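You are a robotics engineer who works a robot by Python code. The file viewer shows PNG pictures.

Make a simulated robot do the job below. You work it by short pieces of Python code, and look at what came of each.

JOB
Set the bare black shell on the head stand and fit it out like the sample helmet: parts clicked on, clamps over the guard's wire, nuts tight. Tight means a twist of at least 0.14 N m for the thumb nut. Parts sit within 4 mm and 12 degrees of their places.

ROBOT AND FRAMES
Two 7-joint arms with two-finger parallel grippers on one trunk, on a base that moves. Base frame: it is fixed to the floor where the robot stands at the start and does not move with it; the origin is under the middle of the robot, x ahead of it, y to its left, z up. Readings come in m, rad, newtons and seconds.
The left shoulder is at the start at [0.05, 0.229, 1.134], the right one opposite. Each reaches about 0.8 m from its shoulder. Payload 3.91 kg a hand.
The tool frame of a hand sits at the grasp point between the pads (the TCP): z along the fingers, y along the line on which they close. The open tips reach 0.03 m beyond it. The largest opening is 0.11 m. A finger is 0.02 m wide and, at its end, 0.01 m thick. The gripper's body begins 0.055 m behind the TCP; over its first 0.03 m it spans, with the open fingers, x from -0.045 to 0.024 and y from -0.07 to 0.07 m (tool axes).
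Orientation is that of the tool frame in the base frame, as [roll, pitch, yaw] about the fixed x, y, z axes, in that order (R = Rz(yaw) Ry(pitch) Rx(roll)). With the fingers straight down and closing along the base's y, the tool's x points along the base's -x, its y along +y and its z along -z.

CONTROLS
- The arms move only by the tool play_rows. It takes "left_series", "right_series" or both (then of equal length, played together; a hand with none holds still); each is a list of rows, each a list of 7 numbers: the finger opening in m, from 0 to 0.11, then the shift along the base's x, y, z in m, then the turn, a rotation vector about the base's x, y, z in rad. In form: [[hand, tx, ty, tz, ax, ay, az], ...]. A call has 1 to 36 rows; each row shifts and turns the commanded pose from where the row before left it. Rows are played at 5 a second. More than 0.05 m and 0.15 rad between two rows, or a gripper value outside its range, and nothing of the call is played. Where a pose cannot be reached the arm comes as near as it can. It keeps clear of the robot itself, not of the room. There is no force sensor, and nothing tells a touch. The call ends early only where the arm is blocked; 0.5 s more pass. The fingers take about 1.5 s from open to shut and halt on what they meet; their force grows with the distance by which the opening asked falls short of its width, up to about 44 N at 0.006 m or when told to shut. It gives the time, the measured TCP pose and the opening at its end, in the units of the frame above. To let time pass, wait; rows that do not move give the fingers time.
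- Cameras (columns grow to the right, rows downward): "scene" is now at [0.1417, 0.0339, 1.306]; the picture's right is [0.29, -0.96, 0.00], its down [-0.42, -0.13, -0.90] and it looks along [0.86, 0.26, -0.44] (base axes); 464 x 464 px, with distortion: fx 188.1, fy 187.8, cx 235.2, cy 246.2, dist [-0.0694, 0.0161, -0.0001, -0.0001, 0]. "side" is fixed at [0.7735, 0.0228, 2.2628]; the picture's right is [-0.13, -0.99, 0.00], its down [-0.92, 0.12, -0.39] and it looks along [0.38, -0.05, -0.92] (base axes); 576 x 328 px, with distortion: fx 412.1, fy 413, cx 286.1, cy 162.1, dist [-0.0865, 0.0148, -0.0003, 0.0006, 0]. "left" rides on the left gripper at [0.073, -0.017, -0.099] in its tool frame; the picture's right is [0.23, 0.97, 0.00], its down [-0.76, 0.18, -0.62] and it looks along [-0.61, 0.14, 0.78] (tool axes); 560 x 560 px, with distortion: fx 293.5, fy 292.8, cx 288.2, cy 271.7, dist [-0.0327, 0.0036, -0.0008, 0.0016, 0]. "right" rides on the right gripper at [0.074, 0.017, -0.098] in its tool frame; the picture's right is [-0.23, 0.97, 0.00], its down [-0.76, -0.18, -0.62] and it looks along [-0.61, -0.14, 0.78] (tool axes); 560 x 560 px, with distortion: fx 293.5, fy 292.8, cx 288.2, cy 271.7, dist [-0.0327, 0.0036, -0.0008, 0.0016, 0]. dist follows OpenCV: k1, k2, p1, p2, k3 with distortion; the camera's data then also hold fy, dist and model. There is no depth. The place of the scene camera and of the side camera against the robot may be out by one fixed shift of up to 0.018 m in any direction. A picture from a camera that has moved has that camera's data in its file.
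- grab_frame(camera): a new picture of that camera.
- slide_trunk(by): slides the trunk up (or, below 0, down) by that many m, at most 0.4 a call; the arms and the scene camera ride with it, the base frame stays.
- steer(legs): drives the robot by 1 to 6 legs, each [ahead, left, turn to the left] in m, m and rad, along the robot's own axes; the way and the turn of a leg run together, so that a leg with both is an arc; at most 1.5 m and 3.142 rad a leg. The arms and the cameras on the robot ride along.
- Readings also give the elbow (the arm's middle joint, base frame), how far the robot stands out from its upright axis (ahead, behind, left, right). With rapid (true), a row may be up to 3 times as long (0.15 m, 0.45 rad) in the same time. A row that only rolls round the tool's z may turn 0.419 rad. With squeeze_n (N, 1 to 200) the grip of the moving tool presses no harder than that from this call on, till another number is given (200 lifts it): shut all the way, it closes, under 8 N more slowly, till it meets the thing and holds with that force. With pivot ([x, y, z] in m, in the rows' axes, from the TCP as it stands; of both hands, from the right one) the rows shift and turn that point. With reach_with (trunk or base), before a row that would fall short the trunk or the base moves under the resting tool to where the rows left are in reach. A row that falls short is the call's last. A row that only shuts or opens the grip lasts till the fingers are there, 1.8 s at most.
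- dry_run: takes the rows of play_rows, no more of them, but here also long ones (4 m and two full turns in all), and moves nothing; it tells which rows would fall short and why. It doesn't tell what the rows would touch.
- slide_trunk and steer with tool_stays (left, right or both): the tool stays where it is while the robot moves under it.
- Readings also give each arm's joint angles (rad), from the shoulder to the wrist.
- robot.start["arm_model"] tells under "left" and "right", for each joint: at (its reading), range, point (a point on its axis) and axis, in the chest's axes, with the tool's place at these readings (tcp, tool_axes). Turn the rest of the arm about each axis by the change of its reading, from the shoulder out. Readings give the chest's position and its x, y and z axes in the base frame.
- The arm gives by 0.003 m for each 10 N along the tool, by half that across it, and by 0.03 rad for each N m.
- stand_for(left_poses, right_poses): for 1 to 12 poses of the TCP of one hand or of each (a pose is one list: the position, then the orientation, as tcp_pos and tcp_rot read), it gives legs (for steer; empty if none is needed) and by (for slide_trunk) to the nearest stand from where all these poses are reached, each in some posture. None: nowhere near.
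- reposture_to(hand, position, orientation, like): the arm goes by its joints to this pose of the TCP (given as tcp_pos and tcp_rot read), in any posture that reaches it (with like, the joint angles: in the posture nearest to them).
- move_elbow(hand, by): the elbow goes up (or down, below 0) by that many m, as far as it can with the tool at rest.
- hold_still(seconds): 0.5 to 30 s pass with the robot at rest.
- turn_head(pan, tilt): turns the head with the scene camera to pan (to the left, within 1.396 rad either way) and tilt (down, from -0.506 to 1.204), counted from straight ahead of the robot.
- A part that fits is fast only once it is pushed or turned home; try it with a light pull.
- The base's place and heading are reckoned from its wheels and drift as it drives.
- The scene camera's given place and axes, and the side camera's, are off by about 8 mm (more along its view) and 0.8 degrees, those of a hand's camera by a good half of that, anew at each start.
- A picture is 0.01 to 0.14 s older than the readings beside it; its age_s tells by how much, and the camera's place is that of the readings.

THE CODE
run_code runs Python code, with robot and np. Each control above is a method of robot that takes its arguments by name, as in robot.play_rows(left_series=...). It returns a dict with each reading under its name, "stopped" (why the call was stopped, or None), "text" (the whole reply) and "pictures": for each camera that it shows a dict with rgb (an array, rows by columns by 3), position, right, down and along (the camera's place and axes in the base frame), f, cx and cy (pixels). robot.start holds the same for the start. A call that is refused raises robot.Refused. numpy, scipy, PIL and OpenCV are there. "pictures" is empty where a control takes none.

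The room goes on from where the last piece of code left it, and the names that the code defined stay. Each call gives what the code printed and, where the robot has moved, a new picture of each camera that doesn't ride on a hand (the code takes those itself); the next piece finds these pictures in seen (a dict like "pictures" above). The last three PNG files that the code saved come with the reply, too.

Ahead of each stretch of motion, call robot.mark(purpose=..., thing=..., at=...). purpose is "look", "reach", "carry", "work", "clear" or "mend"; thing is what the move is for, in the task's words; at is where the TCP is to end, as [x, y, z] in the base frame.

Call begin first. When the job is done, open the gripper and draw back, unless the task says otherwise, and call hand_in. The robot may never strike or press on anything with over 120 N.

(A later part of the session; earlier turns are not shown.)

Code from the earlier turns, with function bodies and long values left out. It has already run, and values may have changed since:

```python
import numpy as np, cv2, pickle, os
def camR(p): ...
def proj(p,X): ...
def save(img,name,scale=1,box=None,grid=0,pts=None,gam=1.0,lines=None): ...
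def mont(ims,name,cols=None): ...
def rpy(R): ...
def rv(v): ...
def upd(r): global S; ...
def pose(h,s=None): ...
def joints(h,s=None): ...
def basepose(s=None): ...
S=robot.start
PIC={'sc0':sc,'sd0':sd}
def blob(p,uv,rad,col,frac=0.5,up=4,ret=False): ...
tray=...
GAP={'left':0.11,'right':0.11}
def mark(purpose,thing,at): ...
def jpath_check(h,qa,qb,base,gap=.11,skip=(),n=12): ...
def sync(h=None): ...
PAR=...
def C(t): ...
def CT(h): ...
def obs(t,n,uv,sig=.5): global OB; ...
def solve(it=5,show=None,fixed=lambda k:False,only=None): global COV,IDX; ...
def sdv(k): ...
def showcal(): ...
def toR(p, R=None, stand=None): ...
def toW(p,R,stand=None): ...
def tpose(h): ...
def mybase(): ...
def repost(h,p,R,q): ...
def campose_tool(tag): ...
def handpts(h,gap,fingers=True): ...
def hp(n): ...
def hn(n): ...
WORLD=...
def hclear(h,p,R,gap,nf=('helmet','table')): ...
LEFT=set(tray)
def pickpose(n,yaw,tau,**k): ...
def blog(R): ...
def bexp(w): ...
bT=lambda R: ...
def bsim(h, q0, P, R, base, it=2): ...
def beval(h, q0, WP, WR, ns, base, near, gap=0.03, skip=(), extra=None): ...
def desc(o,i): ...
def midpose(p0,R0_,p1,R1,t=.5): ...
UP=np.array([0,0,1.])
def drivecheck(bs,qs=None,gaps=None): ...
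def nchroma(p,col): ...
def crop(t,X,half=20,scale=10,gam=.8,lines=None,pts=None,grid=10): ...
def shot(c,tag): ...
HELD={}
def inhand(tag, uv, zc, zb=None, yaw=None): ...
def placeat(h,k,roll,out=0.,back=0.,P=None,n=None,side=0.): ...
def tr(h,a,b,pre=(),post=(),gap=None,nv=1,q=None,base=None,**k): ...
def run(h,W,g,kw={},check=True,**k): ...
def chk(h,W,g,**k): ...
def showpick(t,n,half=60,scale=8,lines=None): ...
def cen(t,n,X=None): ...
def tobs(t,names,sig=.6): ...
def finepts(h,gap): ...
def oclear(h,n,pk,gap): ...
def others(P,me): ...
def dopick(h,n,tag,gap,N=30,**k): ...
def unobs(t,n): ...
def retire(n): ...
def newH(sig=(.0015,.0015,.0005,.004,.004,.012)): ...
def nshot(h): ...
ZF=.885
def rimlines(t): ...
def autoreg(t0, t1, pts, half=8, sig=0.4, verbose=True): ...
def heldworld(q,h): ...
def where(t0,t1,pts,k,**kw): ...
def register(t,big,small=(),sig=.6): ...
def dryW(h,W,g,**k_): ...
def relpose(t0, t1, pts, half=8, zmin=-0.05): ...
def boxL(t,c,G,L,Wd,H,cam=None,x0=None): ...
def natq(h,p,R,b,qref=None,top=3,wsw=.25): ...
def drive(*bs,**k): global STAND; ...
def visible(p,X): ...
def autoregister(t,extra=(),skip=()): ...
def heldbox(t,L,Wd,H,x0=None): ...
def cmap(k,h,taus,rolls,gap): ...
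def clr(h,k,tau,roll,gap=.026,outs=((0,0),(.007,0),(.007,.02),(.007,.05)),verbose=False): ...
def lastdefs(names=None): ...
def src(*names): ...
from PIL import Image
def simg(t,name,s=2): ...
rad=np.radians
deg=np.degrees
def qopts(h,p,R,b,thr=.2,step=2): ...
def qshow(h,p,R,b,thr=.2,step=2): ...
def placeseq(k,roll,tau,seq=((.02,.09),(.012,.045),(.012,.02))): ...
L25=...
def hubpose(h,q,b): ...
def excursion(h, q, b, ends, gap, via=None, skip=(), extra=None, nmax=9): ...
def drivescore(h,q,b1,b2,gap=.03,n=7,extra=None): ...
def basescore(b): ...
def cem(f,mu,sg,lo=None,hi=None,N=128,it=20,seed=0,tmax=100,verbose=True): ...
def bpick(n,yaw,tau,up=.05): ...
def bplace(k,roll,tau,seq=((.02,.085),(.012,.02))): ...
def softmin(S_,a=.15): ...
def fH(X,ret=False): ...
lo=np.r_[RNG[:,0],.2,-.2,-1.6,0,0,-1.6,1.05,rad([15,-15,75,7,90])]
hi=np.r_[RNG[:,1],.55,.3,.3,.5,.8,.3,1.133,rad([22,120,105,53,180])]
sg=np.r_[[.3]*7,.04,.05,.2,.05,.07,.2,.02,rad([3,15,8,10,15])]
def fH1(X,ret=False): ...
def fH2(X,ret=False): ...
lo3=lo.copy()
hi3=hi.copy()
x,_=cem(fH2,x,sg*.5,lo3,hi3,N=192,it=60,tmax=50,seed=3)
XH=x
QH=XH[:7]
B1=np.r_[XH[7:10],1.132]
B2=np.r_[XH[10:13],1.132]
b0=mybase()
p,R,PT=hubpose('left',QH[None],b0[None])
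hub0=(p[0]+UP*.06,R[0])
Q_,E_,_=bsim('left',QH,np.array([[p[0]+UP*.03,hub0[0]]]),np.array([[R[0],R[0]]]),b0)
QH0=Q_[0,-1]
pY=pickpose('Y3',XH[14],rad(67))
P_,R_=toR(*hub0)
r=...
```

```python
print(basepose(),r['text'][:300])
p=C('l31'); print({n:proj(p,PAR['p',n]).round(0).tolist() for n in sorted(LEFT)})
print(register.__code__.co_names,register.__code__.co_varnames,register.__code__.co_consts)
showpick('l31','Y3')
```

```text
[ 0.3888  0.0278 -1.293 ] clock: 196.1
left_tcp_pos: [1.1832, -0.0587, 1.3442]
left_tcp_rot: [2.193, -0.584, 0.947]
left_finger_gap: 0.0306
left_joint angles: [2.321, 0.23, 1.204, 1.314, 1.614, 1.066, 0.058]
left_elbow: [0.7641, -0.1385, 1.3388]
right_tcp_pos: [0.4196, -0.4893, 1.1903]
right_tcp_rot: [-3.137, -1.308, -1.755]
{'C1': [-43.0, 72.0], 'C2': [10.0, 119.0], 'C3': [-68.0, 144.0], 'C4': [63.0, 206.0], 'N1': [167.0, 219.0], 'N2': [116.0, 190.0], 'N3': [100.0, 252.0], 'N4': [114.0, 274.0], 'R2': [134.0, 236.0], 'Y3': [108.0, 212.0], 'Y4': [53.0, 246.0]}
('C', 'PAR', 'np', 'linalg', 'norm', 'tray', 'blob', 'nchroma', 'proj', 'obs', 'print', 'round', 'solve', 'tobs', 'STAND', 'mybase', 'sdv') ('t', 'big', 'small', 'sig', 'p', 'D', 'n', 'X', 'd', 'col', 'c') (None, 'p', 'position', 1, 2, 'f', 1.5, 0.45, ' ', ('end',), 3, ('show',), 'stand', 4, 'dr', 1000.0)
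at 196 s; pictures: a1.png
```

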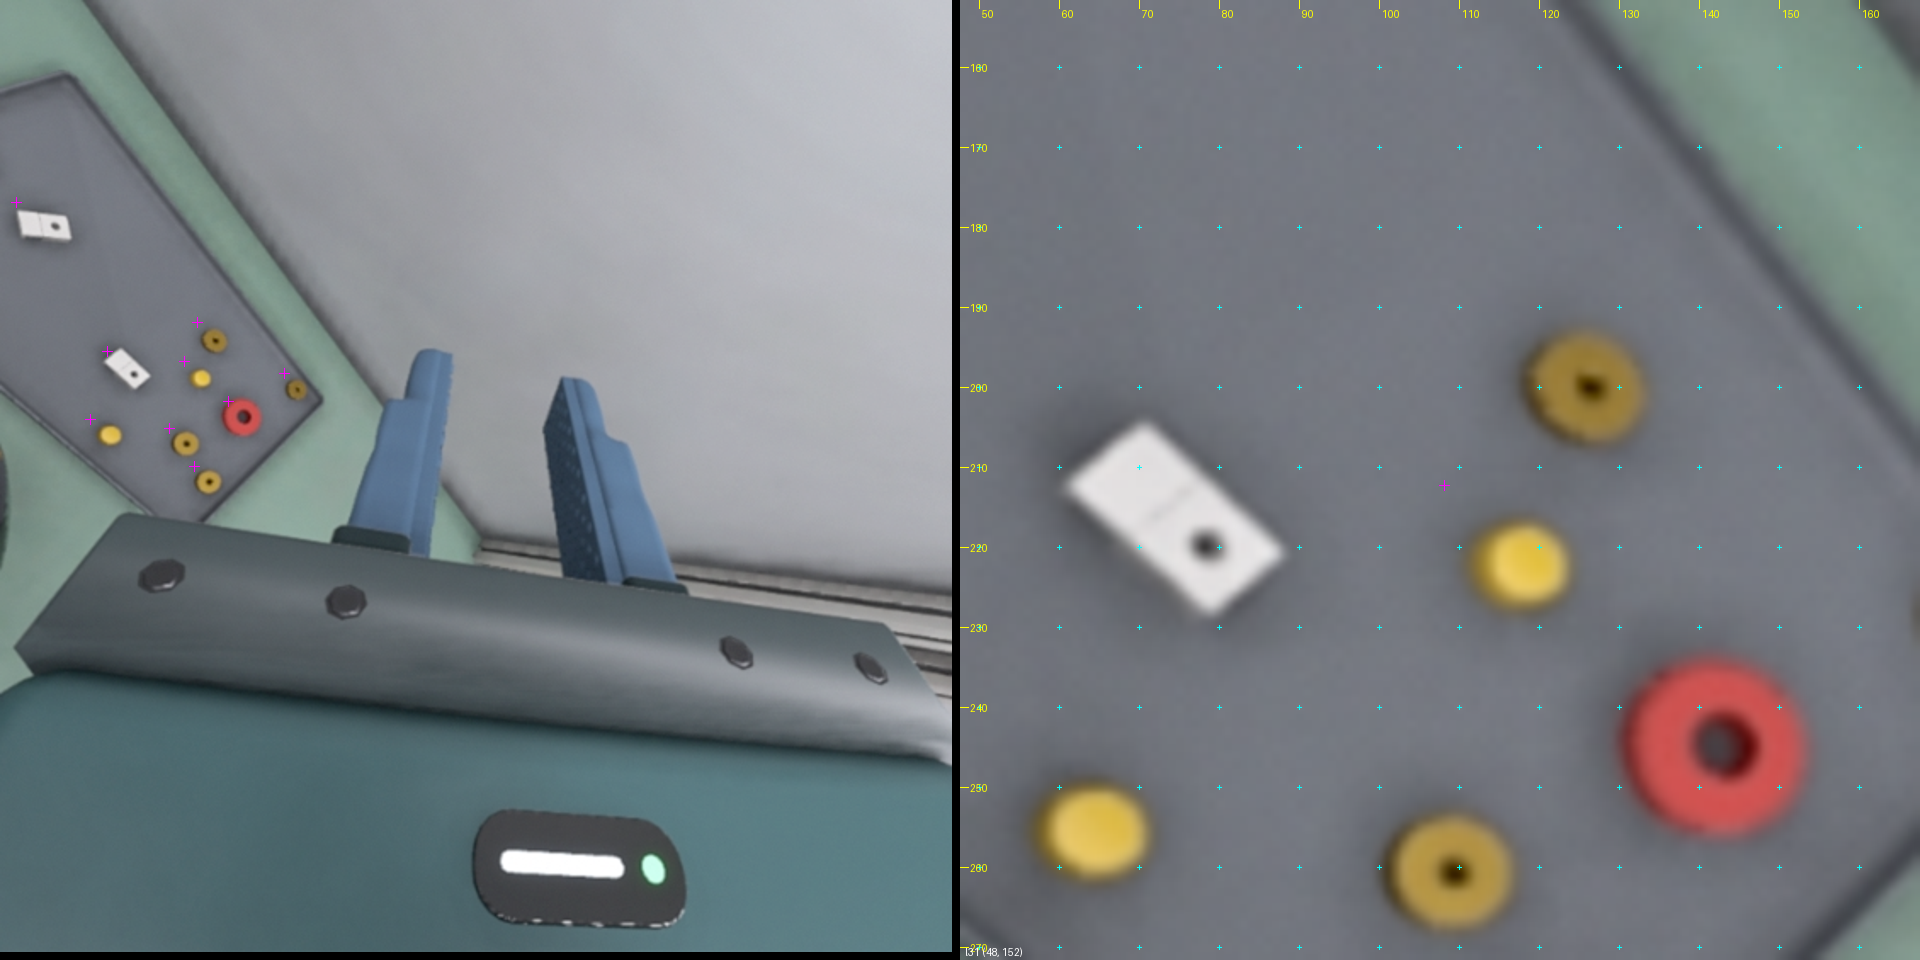

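```python
L25+='''
def tgrab(t,names,d,sig=.6):
    # observe tray parts with a rough picture shift d
    p=C(t)
    for n in names:
        X=PAR['p',n]; D=np.linalg.norm(X-p['position']); col=tray[n][1]; u=proj(p,X)+d
        c=blob(p if col=='white' else nchroma(p,col),u,tray[n][2]*p['f']/D,col,.45); print(n,(c-proj(p,X)).round(1),end=' '); obs(t,n,c,sig)
    solve(3,show=(t,)); k=('dr',PIC[t]['stand']); print('base',mybase().round(4),'sd',(sdv(k)*1e3).round(1))
def simg(t,name,s=2):
    im=PIC[t]['rgb']; Image.fromarray(cv2.resize(im,None,fx=s,fy=s,interpolation=cv2.INTER_CUBIC)).save(name)
'''
open('lib25.py','w').write(L25); exec(L25)
newH(); PAR['obj','H'][:2]+=0
tgrab('l31',['R2','Y3','Y4','N1','N2','N3','N4','C4','C2'],np.array([10,9.5])); showcal()
p=C('sc26'); names=['mB0','mBL','mR','mYB','mYF']; print({n:proj(p,PAR['p',n]).round(1).tolist() for n in names})
mont([crop('sc26',PAR['p','mR']+[0,-.1,.03],70,7,pts=[proj(p,PAR['p',n]) for n in names]+[proj(p,hp(k)+hn(k)*.006) for k in('v0','vS+','vS-','bump')])],'a1.png')
```

```text
R2 [7.4 9.2] Y3 [ 9.2 10. ] Y4 [10.7  9.2] N1 [6.8 9.4] N2 [ 9.3 10.4] N3 [9.  8.9] N4 [7.7 8.7] C4 [11.3  9.8] C2 [14.2 12.9] l31 9 rms 0.30 worst C4 [-0.3  0.4] | nuis [-0.1 -0.   0.1] [ 0.01 -0.01 -0.  ]
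base [ 0.3633  0.1176 -1.054   1.1334] sd [1.9 4.  4.3]
side [-6.4  3.2 -6.6] [-0.08  0.03  0.03] sd [2.8 3.  2. ] [0.12 0.12 0.12]
scene [-8.3  0.5 -8.5] [ 0.76 -0.56 -0.02] sd [1.1 1.1 0.9] [0.09 0.1  0.09]
left [-2.5 -1.9 -0.8] [-0.3  -0.45  0.23] sd [0.4 0.5 0.6] [0.09 0.1  0.09]
right [-0.6  7.3 -7.7] [-0.41 -0.12 -0.07] sd [0.4 0.4 0.5] [0.1  0.08 0.08]
{'mB0': [126.7, 183.2], 'mBL': [109.7, 192.8], 'mR': [115.9, 240.8], 'mYB': [136.7, 250.6], 'mYF': [107.6, 252.8]}
at 196 s; pictures: a1.png
```

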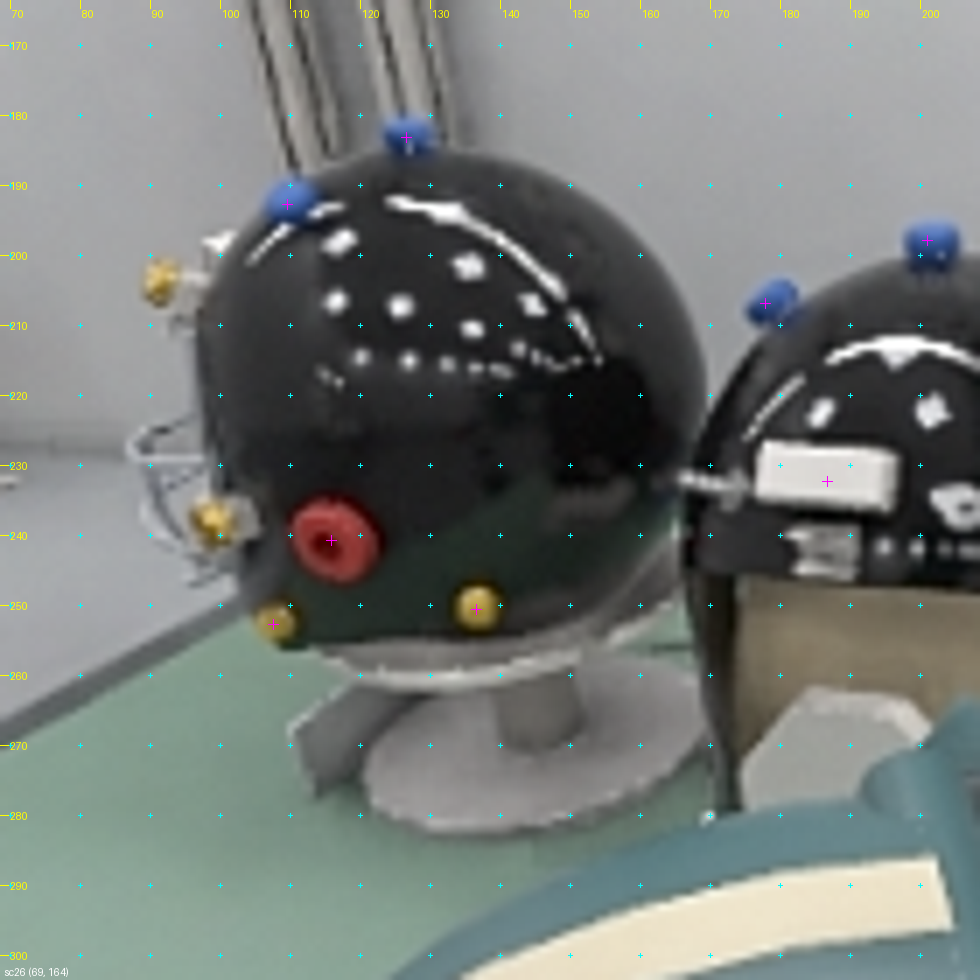

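```python
for n in ['mB0','mBL','mR','mYB','mYF']: obs('sc26',n,cen('sc26',n),.6)
solve(2,show=('sc26','l31')); print(mybase())
h='left'; TAU=rad(67); b=mybase()
for yw in (12,15,18,21,24):
    pk=pickpose('Y3',rad(yw),TAU,h0=.002); print(yw,'others %.1f'%(oclear(h,'Y3',pk,.026)*1e3),{k:round(v*1e3,1) for k,v in hclear(h,*pk,.026).items()})
YAW=rad(18); pk=pickpose('Y3',YAW,TAU,h0=.002); hov=(pk[0]+UP*.03,pk[1]); a=tpose(h)
W,qe,s=tr(h,a,hov,[],[(pk[0]+UP*.07,pk[1])],gap=.026,nv=1,near=[3]); r=chk(h,W,.026); dryW(h,W,.026); print([w[0].round(3) for w in W])
```

```text
l31 9 rms 0.31 worst C2 [0.6 0.1] | nuis [-0.  -0.2  0.2] [0.01 0.01 0.02]
sc26 5 rms 0.30 worst mYF [-0.4  0.2] | nuis [-0.1  0.2 -0.1] [-0.03 -0.03 -0.02]
[ 0.3628  0.1162 -1.0522  1.1334]
12 others 1.7 {'table': np.float64(9.8), 'wall': np.float64(141.5), 'post': np.float64(435.3), 'sample': np.float64(155.0), 'helmet': np.float64(20.9)}
15 others 3.9 {'table': np.float64(9.8), 'wall': np.float64(140.4), 'post': np.float64(431.7), 'sample': np.float64(155.0), 'helmet': np.float64(30.2)}
18 others 3.9 {'table': np.float64(9.8), 'wall': np.float64(139.4), 'post': np.float64(428.3), 'sample': np.float64(155.0), 'helmet': np.float64(39.4)}
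21 others 3.1 {'table': np.float64(9.8), 'wall': np.float64(138.4), 'post': np.float64(424.8), 'sample': np.float64(155.0), 'helmet': np.float64(43.3)}
24 others 2.1 {'table': np.float64(9.8), 'wall': np.float64(137.5), 'post': np.float64(420.0), 'sample': np.float64(155.0), 'helmet': np.float64(44.7)}
1.00 m 1.43 arm 1.29 self 4.98 body 1.12 fing 3.32 err 1.49 el 2.37 rows 9 q [ 1.31  0.36  1.72  1.2   2.43  0.34 -0.72]
left 11 rows margin 0.43 (j5) err 0.000 0.00 clear 0.033 self 0.065 hand 0.028 helmet row 5 q [ 1.31  0.36  1.71  1.2   2.43  0.34 -0.7 ]
11 rows: every row is in reach
[array([1.154, 0.223, 1.344]), array([1.209, 0.211, 1.161]), array([1.263, 0.2  , 0.978]), array([1.263, 0.2  , 0.938])]
at 196 s; pictures: scene, side
```

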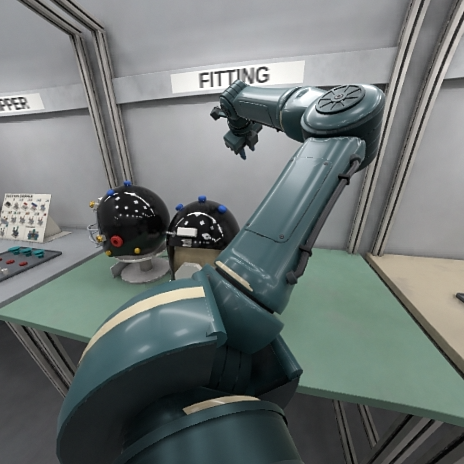

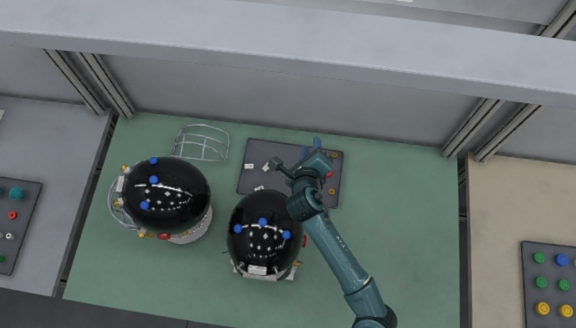

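```python
F_=finepts(h,.026); P_=pk[0]+F_[:,:3]@pk[1].T; d=others(P_,'Y3')-F_[:,3]; j=np.argsort(d)[:4]; print(F_[j].round(3),P_[j].round(3),d[j])
W[1]=(W[1][0]+[0,-.035,0],W[1][1]); r=chk(h,W,.026)
mark('reach','yellow cap',toR(pk[0])); run(h,W,.026); t=nshot(h); print(t); tobs(t,['Y3','N2']); showpick(t,'Y3')
```

```text
[[-0.034 -0.042 -0.057  0.   ]
 [-0.034 -0.042 -0.057  0.   ]
 [-0.008  0.03   0.01   0.   ]
 [-0.01   0.03   0.01   0.   ]] [[1.188 0.219 0.899]
 [1.188 0.219 0.899]
 [1.278 0.174 0.897]
 [1.278 0.173 0.895]] [0.0039 0.0039 0.0039 0.0039]
left 11 rows margin 0.45 (j5) err 0.000 0.00 clear 0.042 self 0.064 hand 0.038 table row 10 q [ 1.28  0.35  1.69  1.2   2.41  0.36 -0.65]
left at [1.2657 0.2263 0.9384] meas-cmd mm [-1.7 -1.4  0.5] deg [ 0.16 -0.16  0.11] gap 0.026 q [ 1.27  0.35  1.67  1.2   2.4   0.36 -0.62] elb [0.84 0.03 1.05] cz 1.1327
l32
Y3 [-1.8  1.6] N2 [1.7 1. ] l32 2 rms 1.41 worst N2 [-1.4  0.1] | nuis [ 0.1 -0.2  0. ] [ 0.01 -0.01 -0.04]
at 199 s; pictures: scene, side, a1.png
```

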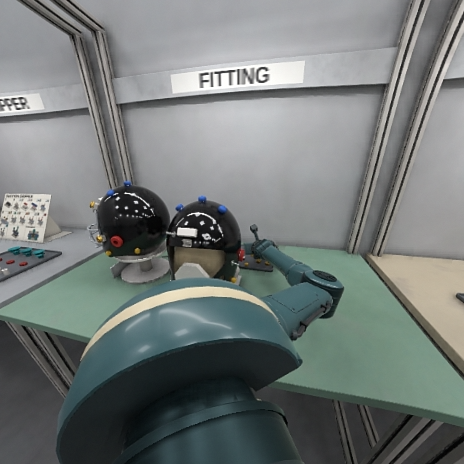

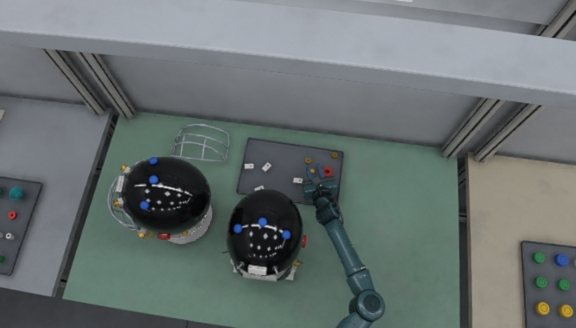

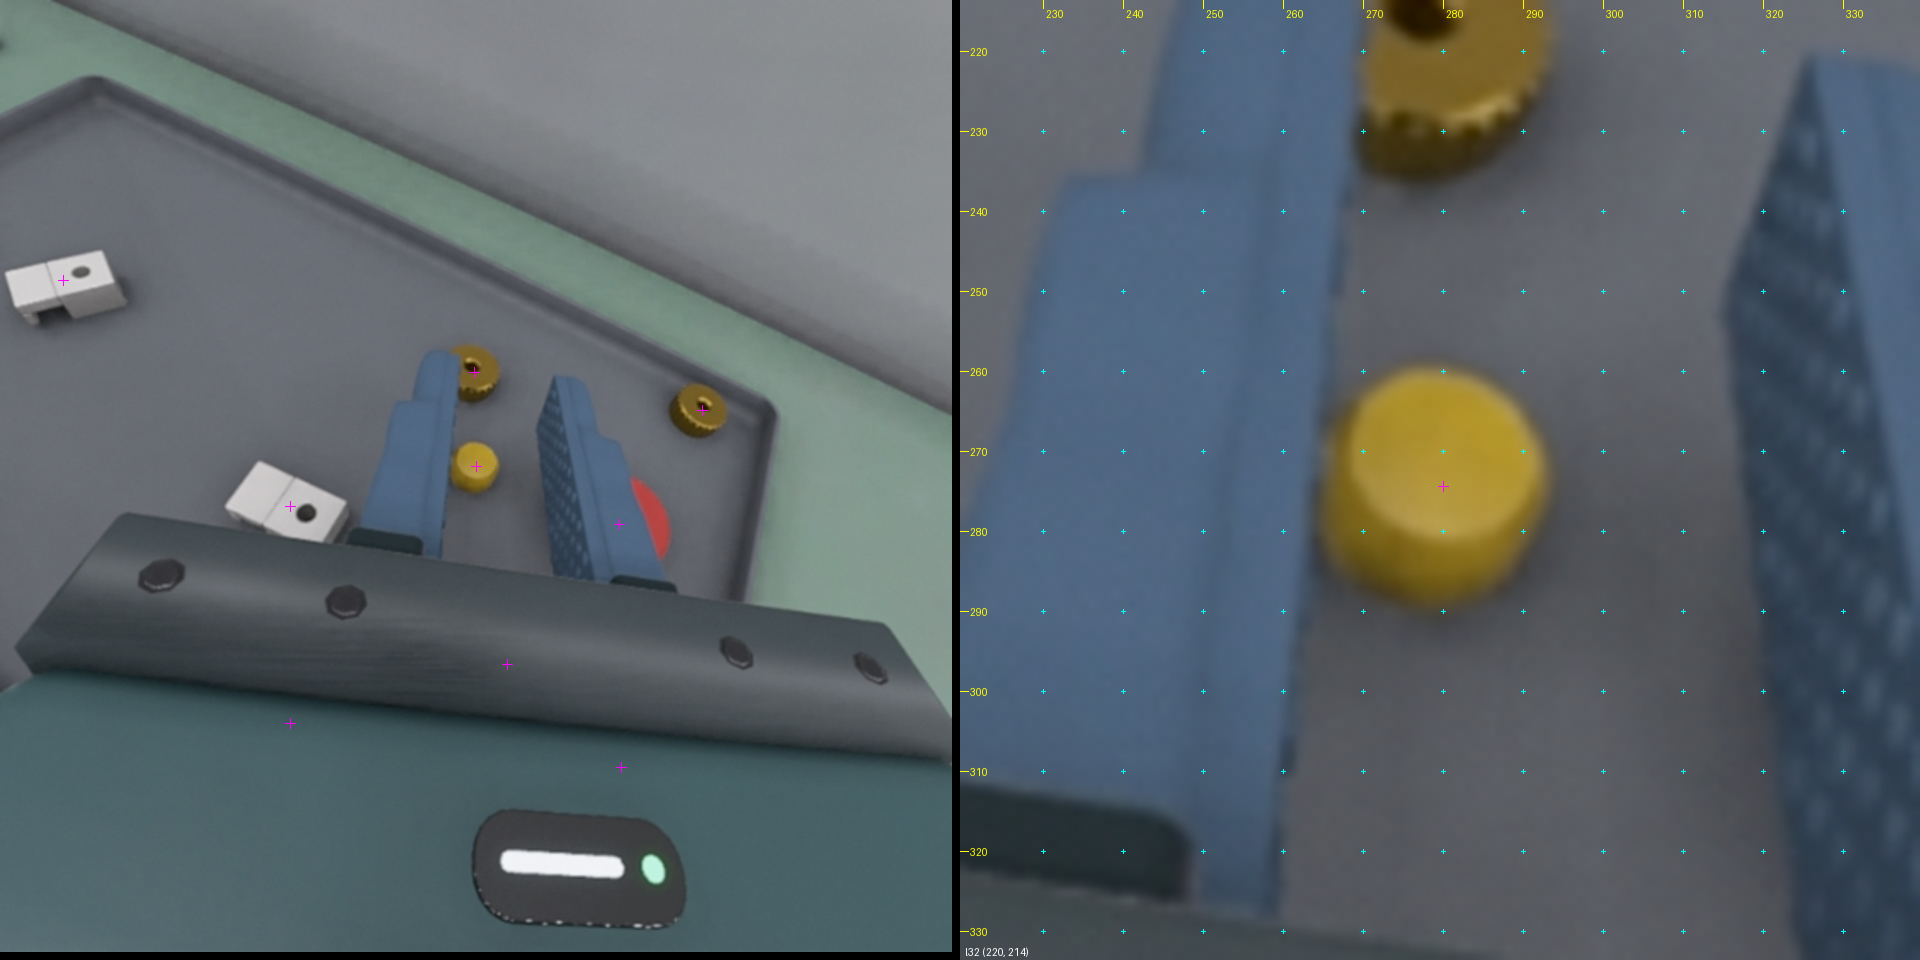

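```python
unobs(t,'N2'); tobs(t,['Y3','N1']); print(PAR['p','Y3'],campose_tool(t)[0],tpose(h)[0])
dopick(h,'Y3',t,.026,30,h0=.002); t=nshot(h); print(t); showpick(t,'Y3',40,12)
```

```text
Y3 [-1.4  0.2] N1 [-2.4 -0.5] l32 2 rms 0.18 worst N1 [0.2 0.1] | nuis [ 0.4 -0.4 -0.2] [0.02 0.03 0.01]
[1.2831 0.2062 0.8897] [1.2625 0.1986 0.9391] [1.264  0.1994 0.9379]
offset cmd-true mm [ 1.5  0.8 -1.2] deg [-0.13  0.16 -0.06]
left at [1.2678 0.228  0.9071] meas-cmd mm [-0.4 -0.9  0.4] deg [ 0.33 -0.25  0.02] gap 0.026 q [ 1.22  0.37  1.72  1.14  2.46  0.31 -0.65] elb [0.83 0.04 1.03] cz 1.1315
gap 0.0159
l33
at 201 s; pictures: scene, side, a1.png
```

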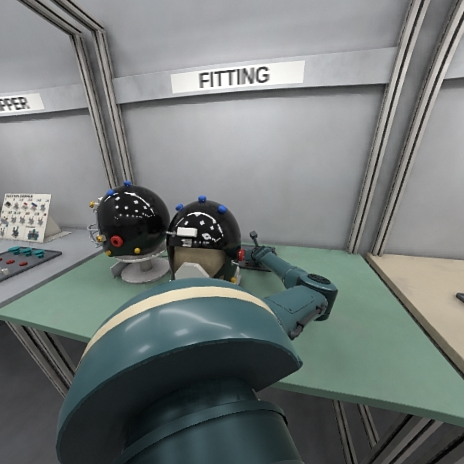

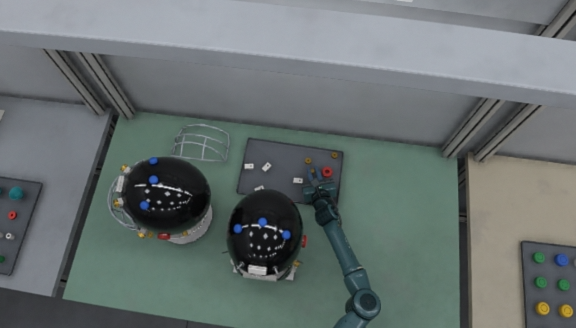

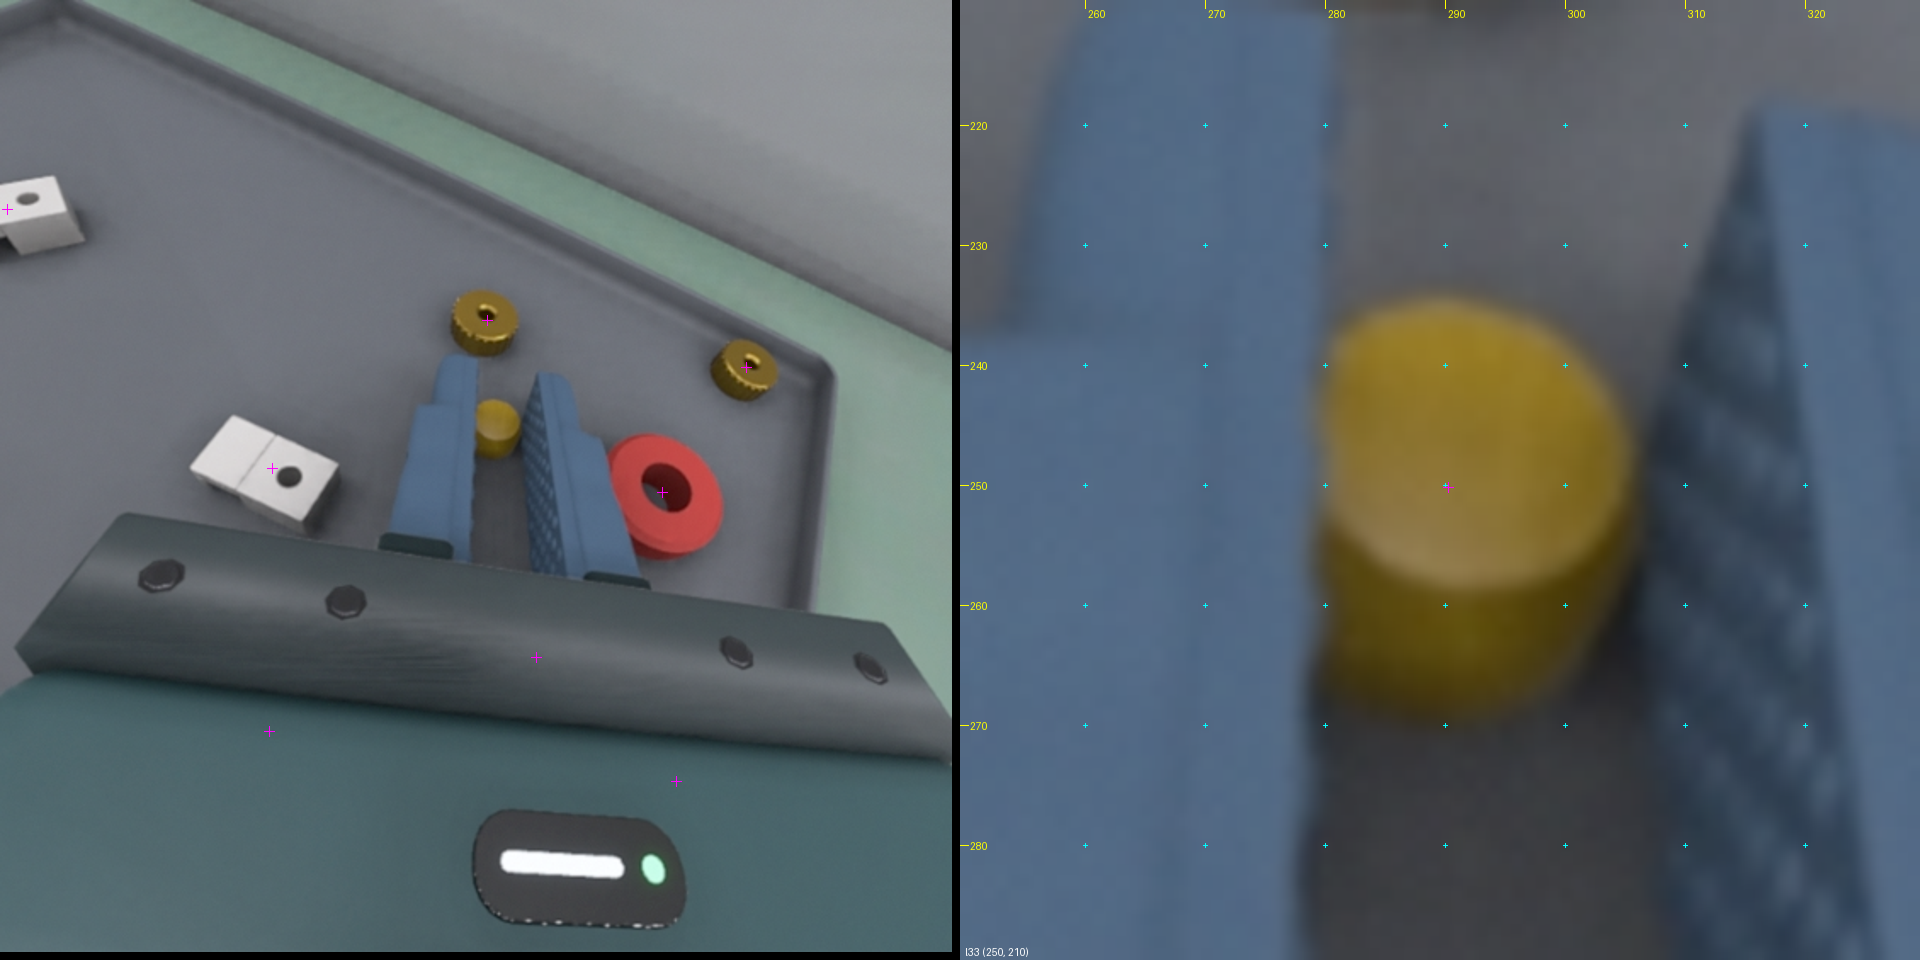

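```python
inhand(t,(291.5,246.6),ZF+.010); retire('Y3')
L25+='''
def silh(t,f,box,step=1,lo=.1,hi=1.2,n=440):
    # outline of a distance field in a picture (sphere tracing)
    p=C(t); xs=np.arange(box[0],box[2],step); ys=np.arange(box[1],box[3],step); U=np.stack(np.meshgrid(xs,ys),-1).reshape(-1,2).astype(float)
    Kk=np.array([[p['f'],0,p['cx']],[0,p['fy'],p['cy']],[0,0,1]]); xy=cv2.undistortPoints(U[:,None],Kk,np.array(p['dist'],float))[:,0]; D=np.c_[xy,np.ones(len(xy))]@camR(p).T; D/=np.linalg.norm(D,axis=1)[:,None]
    s=np.full(len(U),lo); hit=np.zeros(len(U),bool); act=np.ones(len(U),bool)
    for i in range(80):
        j=np.where(act)[0]
        if not len(j): break
        d=f(p['position']+D[j]*s[j,None]); hit[j[d<.0004]]=True; s[j]+=np.clip(d,.0006,.05); act[j[(d<.0004)|(s[j]>hi)]]=False
    M=hit.reshape(len(ys),len(xs)).astype(np.uint8); cs,_=cv2.findContours(M,cv2.RETR_LIST,cv2.CHAIN_APPROX_NONE); return [c[:,0]*step+box[:2] for c in cs if len(c)>4]
'''
open('lib25.py','w').write(L25); exec(L25)
ims=[]
for tt,uv,hf,sc_ in (('r60',(130,200),125,4),('sc26',(140,235),62,8)):
    box=np.array([uv[0]-hf,uv[1]-hf,uv[0]+hf,uv[1]+hf]); ims.append(crop(tt,np.array(uv,float),hf,sc_,lines=silh(tt,WORLD['sample'],box)+silh(tt,WORLD['helmet'],box),grid=20))
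mont(ims,'a1.png')
```

```text
part in tool mm [-14.   -0.3  26.9] axis [ 0.919 -0.002 -0.395]
at 201 s; pictures: a1.png
```

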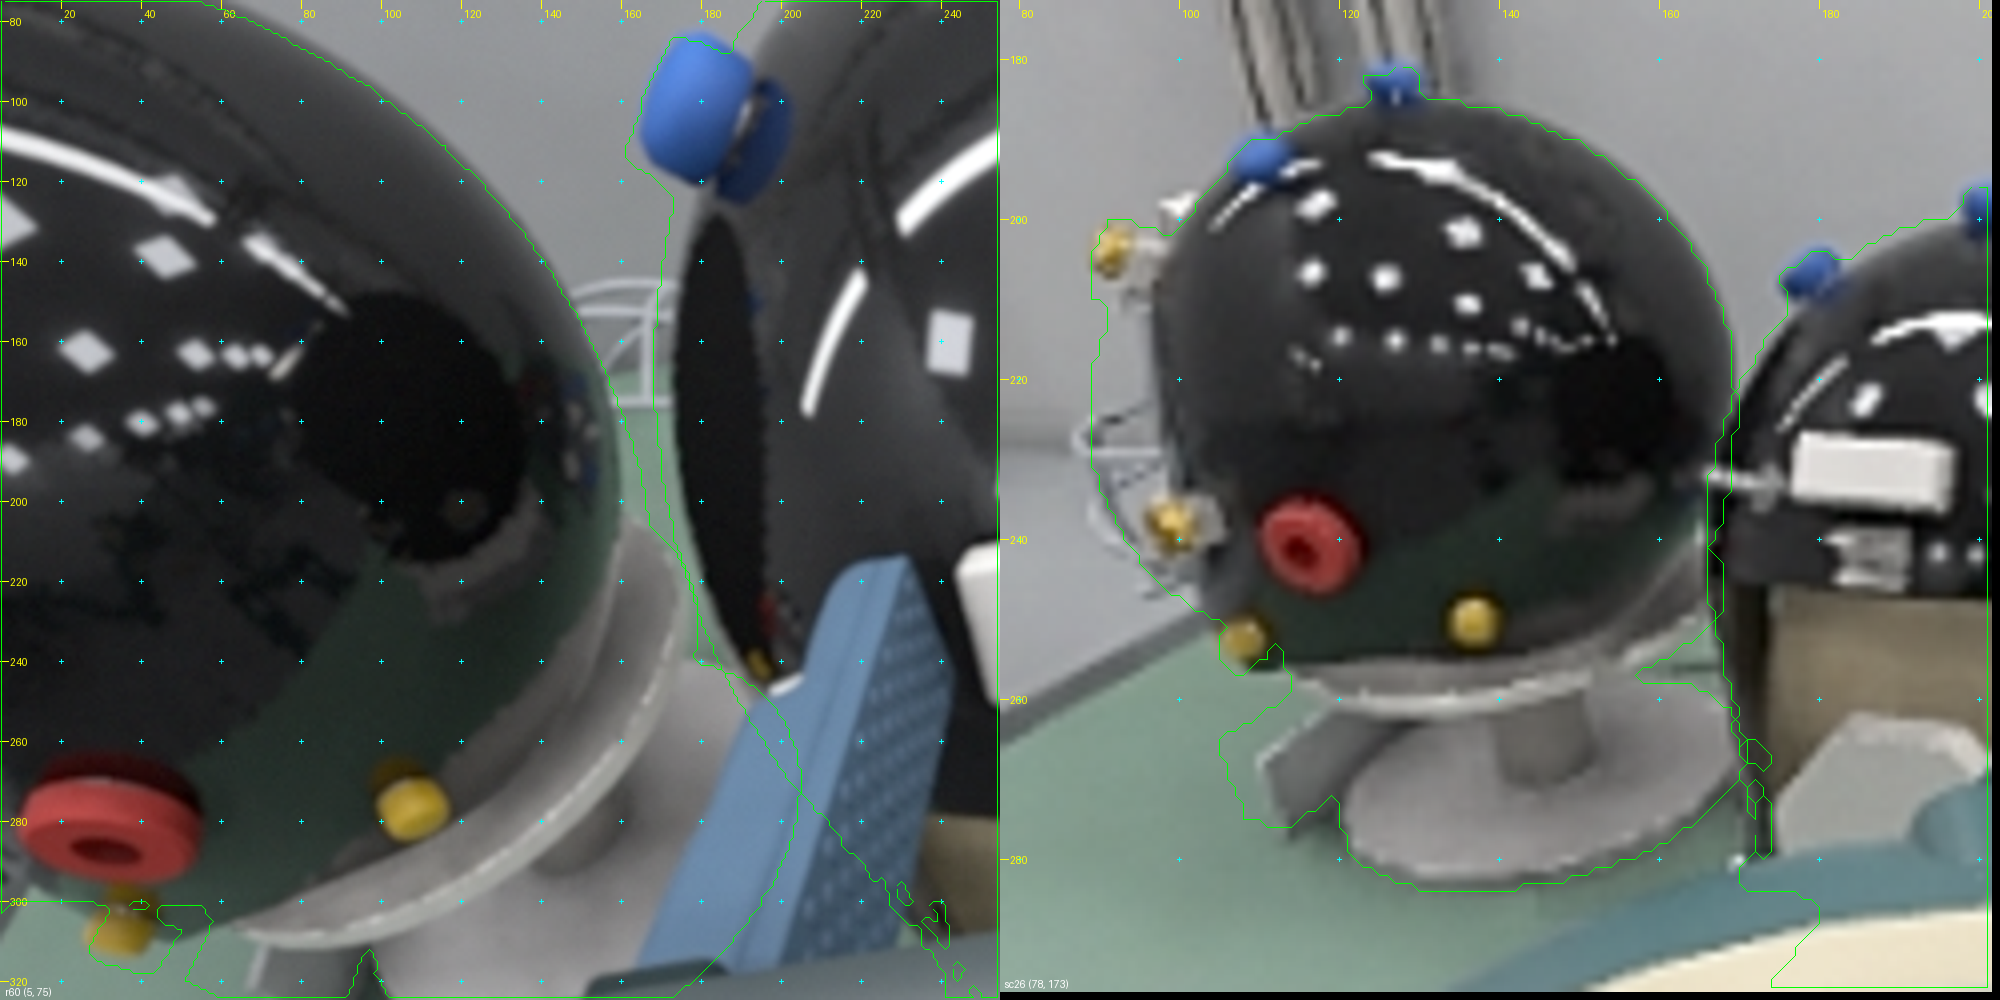

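```python
def handsil(t,h,box):
    p,R=toW(*pose(h,PIC[t]['S']),stand=PIC[t]['stand']); H=handpts(h,.03); H=H[H[:,3]>0]; cs=p+H[:,:3]@R.T
    return silh(t,lambda P:(np.linalg.norm(P[:,None]-cs,axis=-1)-H[:,3]).min(1),box,hi=2.),proj(C(t),p+R@CT(h)['position'])
ims=[]
for tt,hh,hf,sc_ in (('sc25','right',36,13),('sc26','left',36,13)):
    _,uv=handsil(tt,hh,np.array([0,0,4,4])); uv=uv.round(); box=np.array([uv[0]-hf,uv[1]-hf,uv[0]+hf,uv[1]+hf]).astype(int); L_,c=handsil(tt,hh,box); ims.append(crop(tt,uv,hf,sc_,lines=L_,pts=[c],gam=.6))
mont(ims,'a1.png')
```

```text
at 201 s; pictures: a1.png
```

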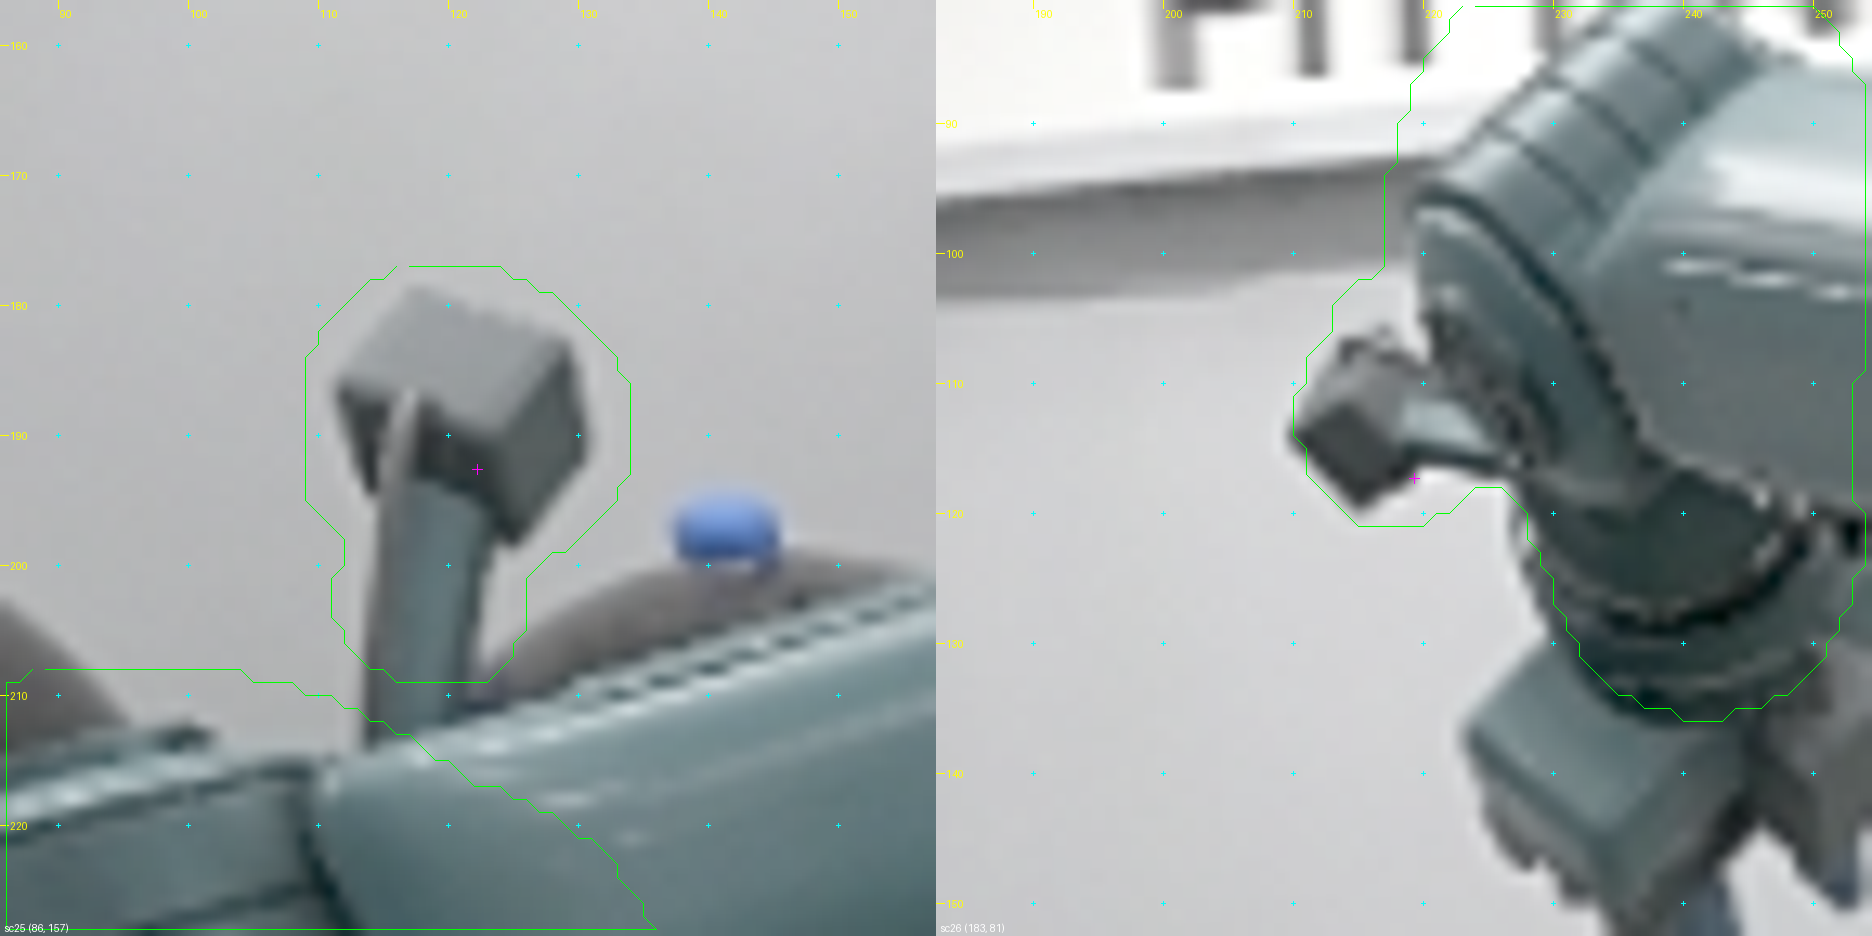

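```python
L25+='''
def tilted(h,pz,dl):
    # turn a place pose about the held part's foot, round the closing axis, so that the tilt grows by dl
    p,R=pz; c=p+R@HELD[h][0]; Q=rv(-R[:,1]*dl*TSG); return c+Q@(p-c),Q@R
TSG=1
def nearest(h,p,R,gap,nof=('helmet',)):
    out={}
    for k,f in WORLD.items():
        H=handpts(h,gap,k not in nof); d=f(p+H[:,:3]@R.T)-H[:,3]; j=d.argmin()
        if d[j]<.04: out[k]=(round(float(d[j])*1e3,1),(H[j,:3]*1e3).round().astype(int).tolist())
    return out
'''
open('lib25.py','w').write(L25); exec(L25)
k='snB-'; pz=placeat(h,k,rad(92)); print(deg(np.arccos(-pz[1][:,2]@hn(k))),deg(np.arccos(-tilted(h,pz,rad(6))[1][:,2]@hn(k))))
if np.arccos(-tilted(h,pz,rad(6))[1][:,2]@hn(k))<np.arccos(-pz[1][:,2]@hn(k)): TSG=-1; L25+='\nTSG=-1\n'
for dl in (2,5,8):
    for ro in (84,92,100):
        print(dl,ro)
        for o,bk in((0,0),(.008,0),(.008,.02),(.004,.05),(.01,.05),(.01,.09)): print('   ',o,bk,nearest(h,*tilted(h,placeat(h,k,rad(ro),o,bk),rad(dl)),.016)) if ro==92 or (o,bk) in((0,0),(.008,.02)) else None
```

```text
66.74314429612433 60.74314429612435
2 84
    0 0 {'table': (8.8, [81, -17, -108]), 'sample': (-2.2, [81, -17, -108]), 'helmet': (11.7, [-34, -42, -57])}
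    0.008 0.02 {'table': (3.6, [81, -17, -108]), 'sample': (-7.4, [81, -17, -108]), 'helmet': (24.8, [-45, -22, -57])}
2 92
    0 0 {'table': (20.3, [81, -17, -108]), 'sample': (8.3, [24, 61, -78]), 'helmet': (16.7, [-34, -42, -57])}
    0.008 0 {'table': (16.9, [81, -17, -108]), 'sample': (3.4, [24, 61, -78]), 'helmet': (23.4, [-34, -42, -57])}
    0.008 0.02 {'table': (17.6, [81, -17, -108]), 'sample': (0.8, [24, 61, -102]), 'helmet': (31.2, [-45, -22, -57])}
    0.004 0.05 {'table': (20.2, [81, -17, -108]), 'sample': (11.0, [81, -17, -108])}
    0.01 0.05 {'table': (17.7, [81, -17, -108]), 'sample': (7.5, [81, -17, -108])}
    0.01 0.09 {'table': (18.9, [81, -17, -108]), 'sample': (23.0, [24, 61, -55])}
2 100
    0 0 {'table': (32.0, [81, -17, -108]), 'sample': (-2.8, [24, 61, -102]), 'helmet': (21.6, [-45, -22, -57])}
    0.008 0.02 {'table': (31.8, [81, -17, -108]), 'sample': (-2.9, [24, 61, -78]), 'helmet': (36.8, [-45, -22, -57])}
5 84
    0 0 {'table': (10.2, [81, -17, -108]), 'sample': (-0.7, [81, -17, -108]), 'helmet': (8.0, [-34, -42, -57])}
    0.008 0.02 {'table': (5.0, [81, -17, -108]), 'sample': (-5.9, [81, -17, -108]), 'helmet': (21.0, [-45, -22, -57])}
5 92
    0 0 {'table': (22.6, [81, -17, -108]), 'sample': (11.6, [81, -17, -108]), 'helmet': (13.1, [-34, -42, -57])}
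    0.008 0 {'table': (19.2, [81, -17, -108]), 'sample': (7.1, [24, 61, -78]), 'helmet': (19.8, [-34, -42, -57])}
    0.008 0.02 {'table': (19.9, [81, -17, -108]), 'sample': (5.5, [24, 61, -102]), 'helmet': (26.7, [-45, -22, -57])}
    0.004 0.05 {'table': (22.5, [81, -17, -108]), 'sample': (15.8, [24, 61, -78]), 'helmet': (36.7, [-34, -42, -57])}
    0.01 0.05 {'table': (20.0, [81, -17, -108]), 'sample': (12.3, [24, 61, -78])}
    0.01 0.09 {'table': (21.3, [81, -17, -108]), 'sample': (27.2, [24, 61, -55])}
5 100
    0 0 {'table': (35.2, [81, -17, -108]), 'sample': (1.4, [24, 61, -102]), 'helmet': (17.6, [-45, -22, -57])}
    0.008 0.02 {'table': (35.0, [81, -17, -108]), 'sample': (0.5, [24, 61, -78]), 'helmet': (33.0, [-45, -22, -57])}
8 84
    0 0 {'table': (11.8, [81, -17, -108]), 'sample': (2.0, [81, -17, -108]), 'helmet': (4.1, [-34, -42, -57])}
    0.008 0.02 {'table': (6.6, [81, -17, -108]), 'sample': (-1.7, [81, -17, -108]), 'helmet': (17.3, [-45, -22, -57])}
8 92
    0 0 {'table': (25.1, [81, -17, -108]), 'sample': (14.2, [81, -17, -108]), 'helmet': (9.5, [-34, -42, -57])}
    0.008 0 {'table': (21.7, [81, -17, -108]), 'sample': (10.5, [24, 61, -55]), 'helmet': (16.1, [-34, -42, -57])}
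    0.008 0.02 {'table': (22.3, [81, -17, -108]), 'sample': (10.6, [24, 61, -102]), 'helmet': (22.1, [-45, -22, -57])}
    0.004 0.05 {'table': (25.0, [81, -17, -108]), 'sample': (21.1, [24, 61, -78]), 'helmet': (33.2, [-34, -42, -57])}
    0.01 0.05 {'table': (22.4, [81, -17, -108]), 'sample': (16.8, [24, 61, -78]), 'helmet': (38.1, [-34, -42, -57])}
    0.01 0.09 {'table': (23.7, [81, -17, -108]), 'sample': (31.6, [24, 61, -55])}
8 100
    0 0 {'table': (38.5, [81, -17, -108]), 'sample': (5.4, [24, 61, -78]), 'helmet': (13.5, [-45, -22, -57])}
    0.008 0.02 {'table': (38.3, [81, -17, -108]), 'sample': (3.8, [24, 61, -55]), 'helmet': (29.4, [-45, -22, -57])}
at 201 s; pictures: none, as the robot has not moved
```

```python
L25+='''
def nsegs(WP,WR,nmax=9,a=.04,b=.25):
    ln=np.maximum(np.linalg.norm(np.diff(WP,axis=1),axis=-1)/a,np.linalg.norm(blog(WR[:,1:]@bT(WR[:,:-1])),axis=-1)/b); return np.clip(np.ceil(np.percentile(ln,70,axis=0)),1,nmax).astype(int)
def stackW(W,N): return np.stack([np.broadcast_to(w[0],(N,3)) for w in W],1),np.stack([np.broadcast_to(w[1],(N,3,3)) for w in W],1)
def tscore(o,arm=1.5,m=1.3,el=1.3,body=0.,fing=0.):
    T=dict(o['T']); T['arm']=T['arm']/arm; T['m']=T['m']/m; T['el']=T['el']/el; T['body']=T['body']+body; T['fing']=T['fing']+fing; return np.minimum(1,np.min(list(T.values()),0))
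def bvia(a,b,v):
    N=len(v); m,M=midpose(np.broadcast_to(a[0],(N,3)),np.broadcast_to(a[1],(N,3,3)),np.broadcast_to(b[0],(N,3)),np.broadcast_to(b[1],(N,3,3))); return m+v[:,:3],bexp(v[:,3:])@M
def optdrive(h,A,ends,hub,b2,gap,q0=None,b1=None,N=160,it=40,seed=0,sgs=1.,extra=None,x0=None,wd=.25,other=True,**tk):
    # A: start poses; hub: guess of the pose held during the drive (at b1); ends: poses at the far stand
    q0=joints(h) if q0 is None else q0; b1=mybase() if b1 is None else b1; oh='left' if h=='right' else 'right'; qo=joints(oh)
    def f(X,ret=False):
        n=len(X); H=(hub[0]+X[:,:3],bexp(X[:,3:6])@hub[1]); Bb=np.c_[X[:,6:9],np.full(n,b1[3])]; B1_=np.tile(b1,(n,1))
        W1=stackW(list(A)+[bvia(A[-1],H,X[:,9:15]),H],n); s1,o1=beval(h,q0,*W1,nsegs(*W1),b1,[0],gap,(),extra); q=o1['Q'][:,-1]
        p,R,_=hubpose(h,q,Bb); W2=stackW([(p,R),bvia((p,R),ends[0],X[:,15:21])]+list(ends),n); s2,o2=beval(h,q,*W2,nsegs(*W2),Bb,[len(ends)+1],gap,(),extra)
        Ss=[tscore(o1,**tk),tscore(o2,**tk)]+[np.minimum(1,x) for x in(drivescore(h,q,B1_,Bb,gap,extra=extra)/1.2,basescore(Bb))]
        if other: Ss.append(np.minimum(1,drivescore(oh,np.tile(qo,(n,1)),B1_,Bb,GAP[oh],4)))
        dl=np.linalg.norm(b1[:2]-Bb[:,:2],axis=1)+.25*np.abs(b1[2]-Bb[:,2])
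        if ret:
            print(desc(o1,0));print(desc(o2,0));print(np.array(Ss)[:,0].round(2),'b2',Bb[0].round(3),'drive %.2f'%dl[0],'hub',H[0][0].round(3),'->',p[0].round(3))
            return dict(W1=list(zip(W1[0][0],W1[1][0])),W2=list(zip(W2[0][0],W2[1][0])),b2=Bb[0],q=q[0],qe=o2['Q'][0,-1],x=X[0],s=np.min(Ss))
        return softmin(Ss,.3)-.006*(o1['rows']+o2['rows'])-wd*dl
    mu=np.r_[np.zeros(6),b2[:3],np.zeros(12)] if x0 is None else x0; sg=np.r_[[.04]*3,[.2]*3,.04,.05,.12,([.025]*3+[.12]*3)*2]*sgs
    x,_=cem(f,mu,sg,N=N,it=it,seed=seed,tmax=60); return f(x[None],True)
'''
open('lib25.py','w').write(L25); exec(L25)
DL=rad(6); ROLL=rad(92); pl=lambda o,bk:tilted(h,placeat(h,k,ROLL,o,bk),DL)
a=tpose(h); A=[a,(a[0]+UP*.05,a[1])]; ends=[pl(.012,.10),pl(.007,.05),pl(.007,.022),pl(0,0)]
p,R,_=hubpose(h,QH[None],B1[None]); HUB=(p[0],R[0]); PL=optdrive(h,A,ends,HUB,B2,.016,body=.5,fing=.5)
```

```text
cem 40 its best 0.751
m 1.50 arm 1.50 self 4.11 body 1.31 fing 3.80 err 1.48 el 2.34 rows 9 q [ 2.29  0.05  1.33  1.65  1.75  1.06 -0.06]
m 1.20 arm 1.53 self 4.37 body 0.97 fing 0.51 err 1.49 el 2.25 rows 11 q [ 2.57  1.28  2.2   1.15  2.1   1.27 -0.6 ]
[1.   0.92 1.   1.   1.  ] b2 [ 0.168  0.368 -1.114  1.132] drive 0.33 hub [1.118 0.179 1.29 ] -> [0.926 0.384 1.29 ]
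at 201 s; pictures: none, as the robot has not moved
```

```python
r=chk(h,PL['W1'],.016); dryW(h,PL['W1'],0.)
mark('carry','yellow cap',toR(pl(0,0)[0])); run(h,PL['W1'],0.); drivecheck([PL['b2']])
drive(PL['b2']); shot('scene','sc27'); t=nshot(h); print(t,S['left_finger_gap'])
p=C('sc27'); names=['mB0','mBL','mR','mYB','mYF']
mont([save(C(t),None,1.7,gam=.8,pts=[proj(C(t),hp(k_)) for k_ in('v0','vS+','vS-')]+[proj(C(t),PAR['p',n]) for n in LEFT]),crop('sc27',PAR['p','mR']+[0,-.1,.03],68,7,pts=[proj(p,PAR['p',n]) for n in names]+[proj(p,hp(k_)+hn(k_)*.006) for k_ in('v0','vS+','vS-','bump')])],'a1.png')
```

```text
left 11 rows margin 0.44 (j5) err 0.000 0.00 clear 0.037 self 0.047 hand 0.031 table row 0 q [ 2.28  0.05  1.32  1.65  1.75  1.07 -0.06]
11 rows: every row is in reach
left at [1.1247 0.2034 1.291 ] meas-cmd mm [ 2.4 -1.   1.3] deg [0.31 0.15 0.33] gap 0.0158 q [ 2.27  0.06  1.31  1.64  1.76  1.08 -0.04] elb [0.74 0.02 1.33] cz 1.1316
wheel-leg 0.392  edge 0.145 | left hand 0.053 helmet arm 0.138 end [0.93 0.39 1.29] | right hand 0.155 sample arm 0.138 end [ 0.3  -0.13  1.19]
legs [[-0.314 -0.055 -0.06 ]] base [ 0.1638  0.3737 -1.1178  1.1313] stand 8 t 205.9
l34 0.0158
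at 206 s; pictures: scene, side, a1.png
```

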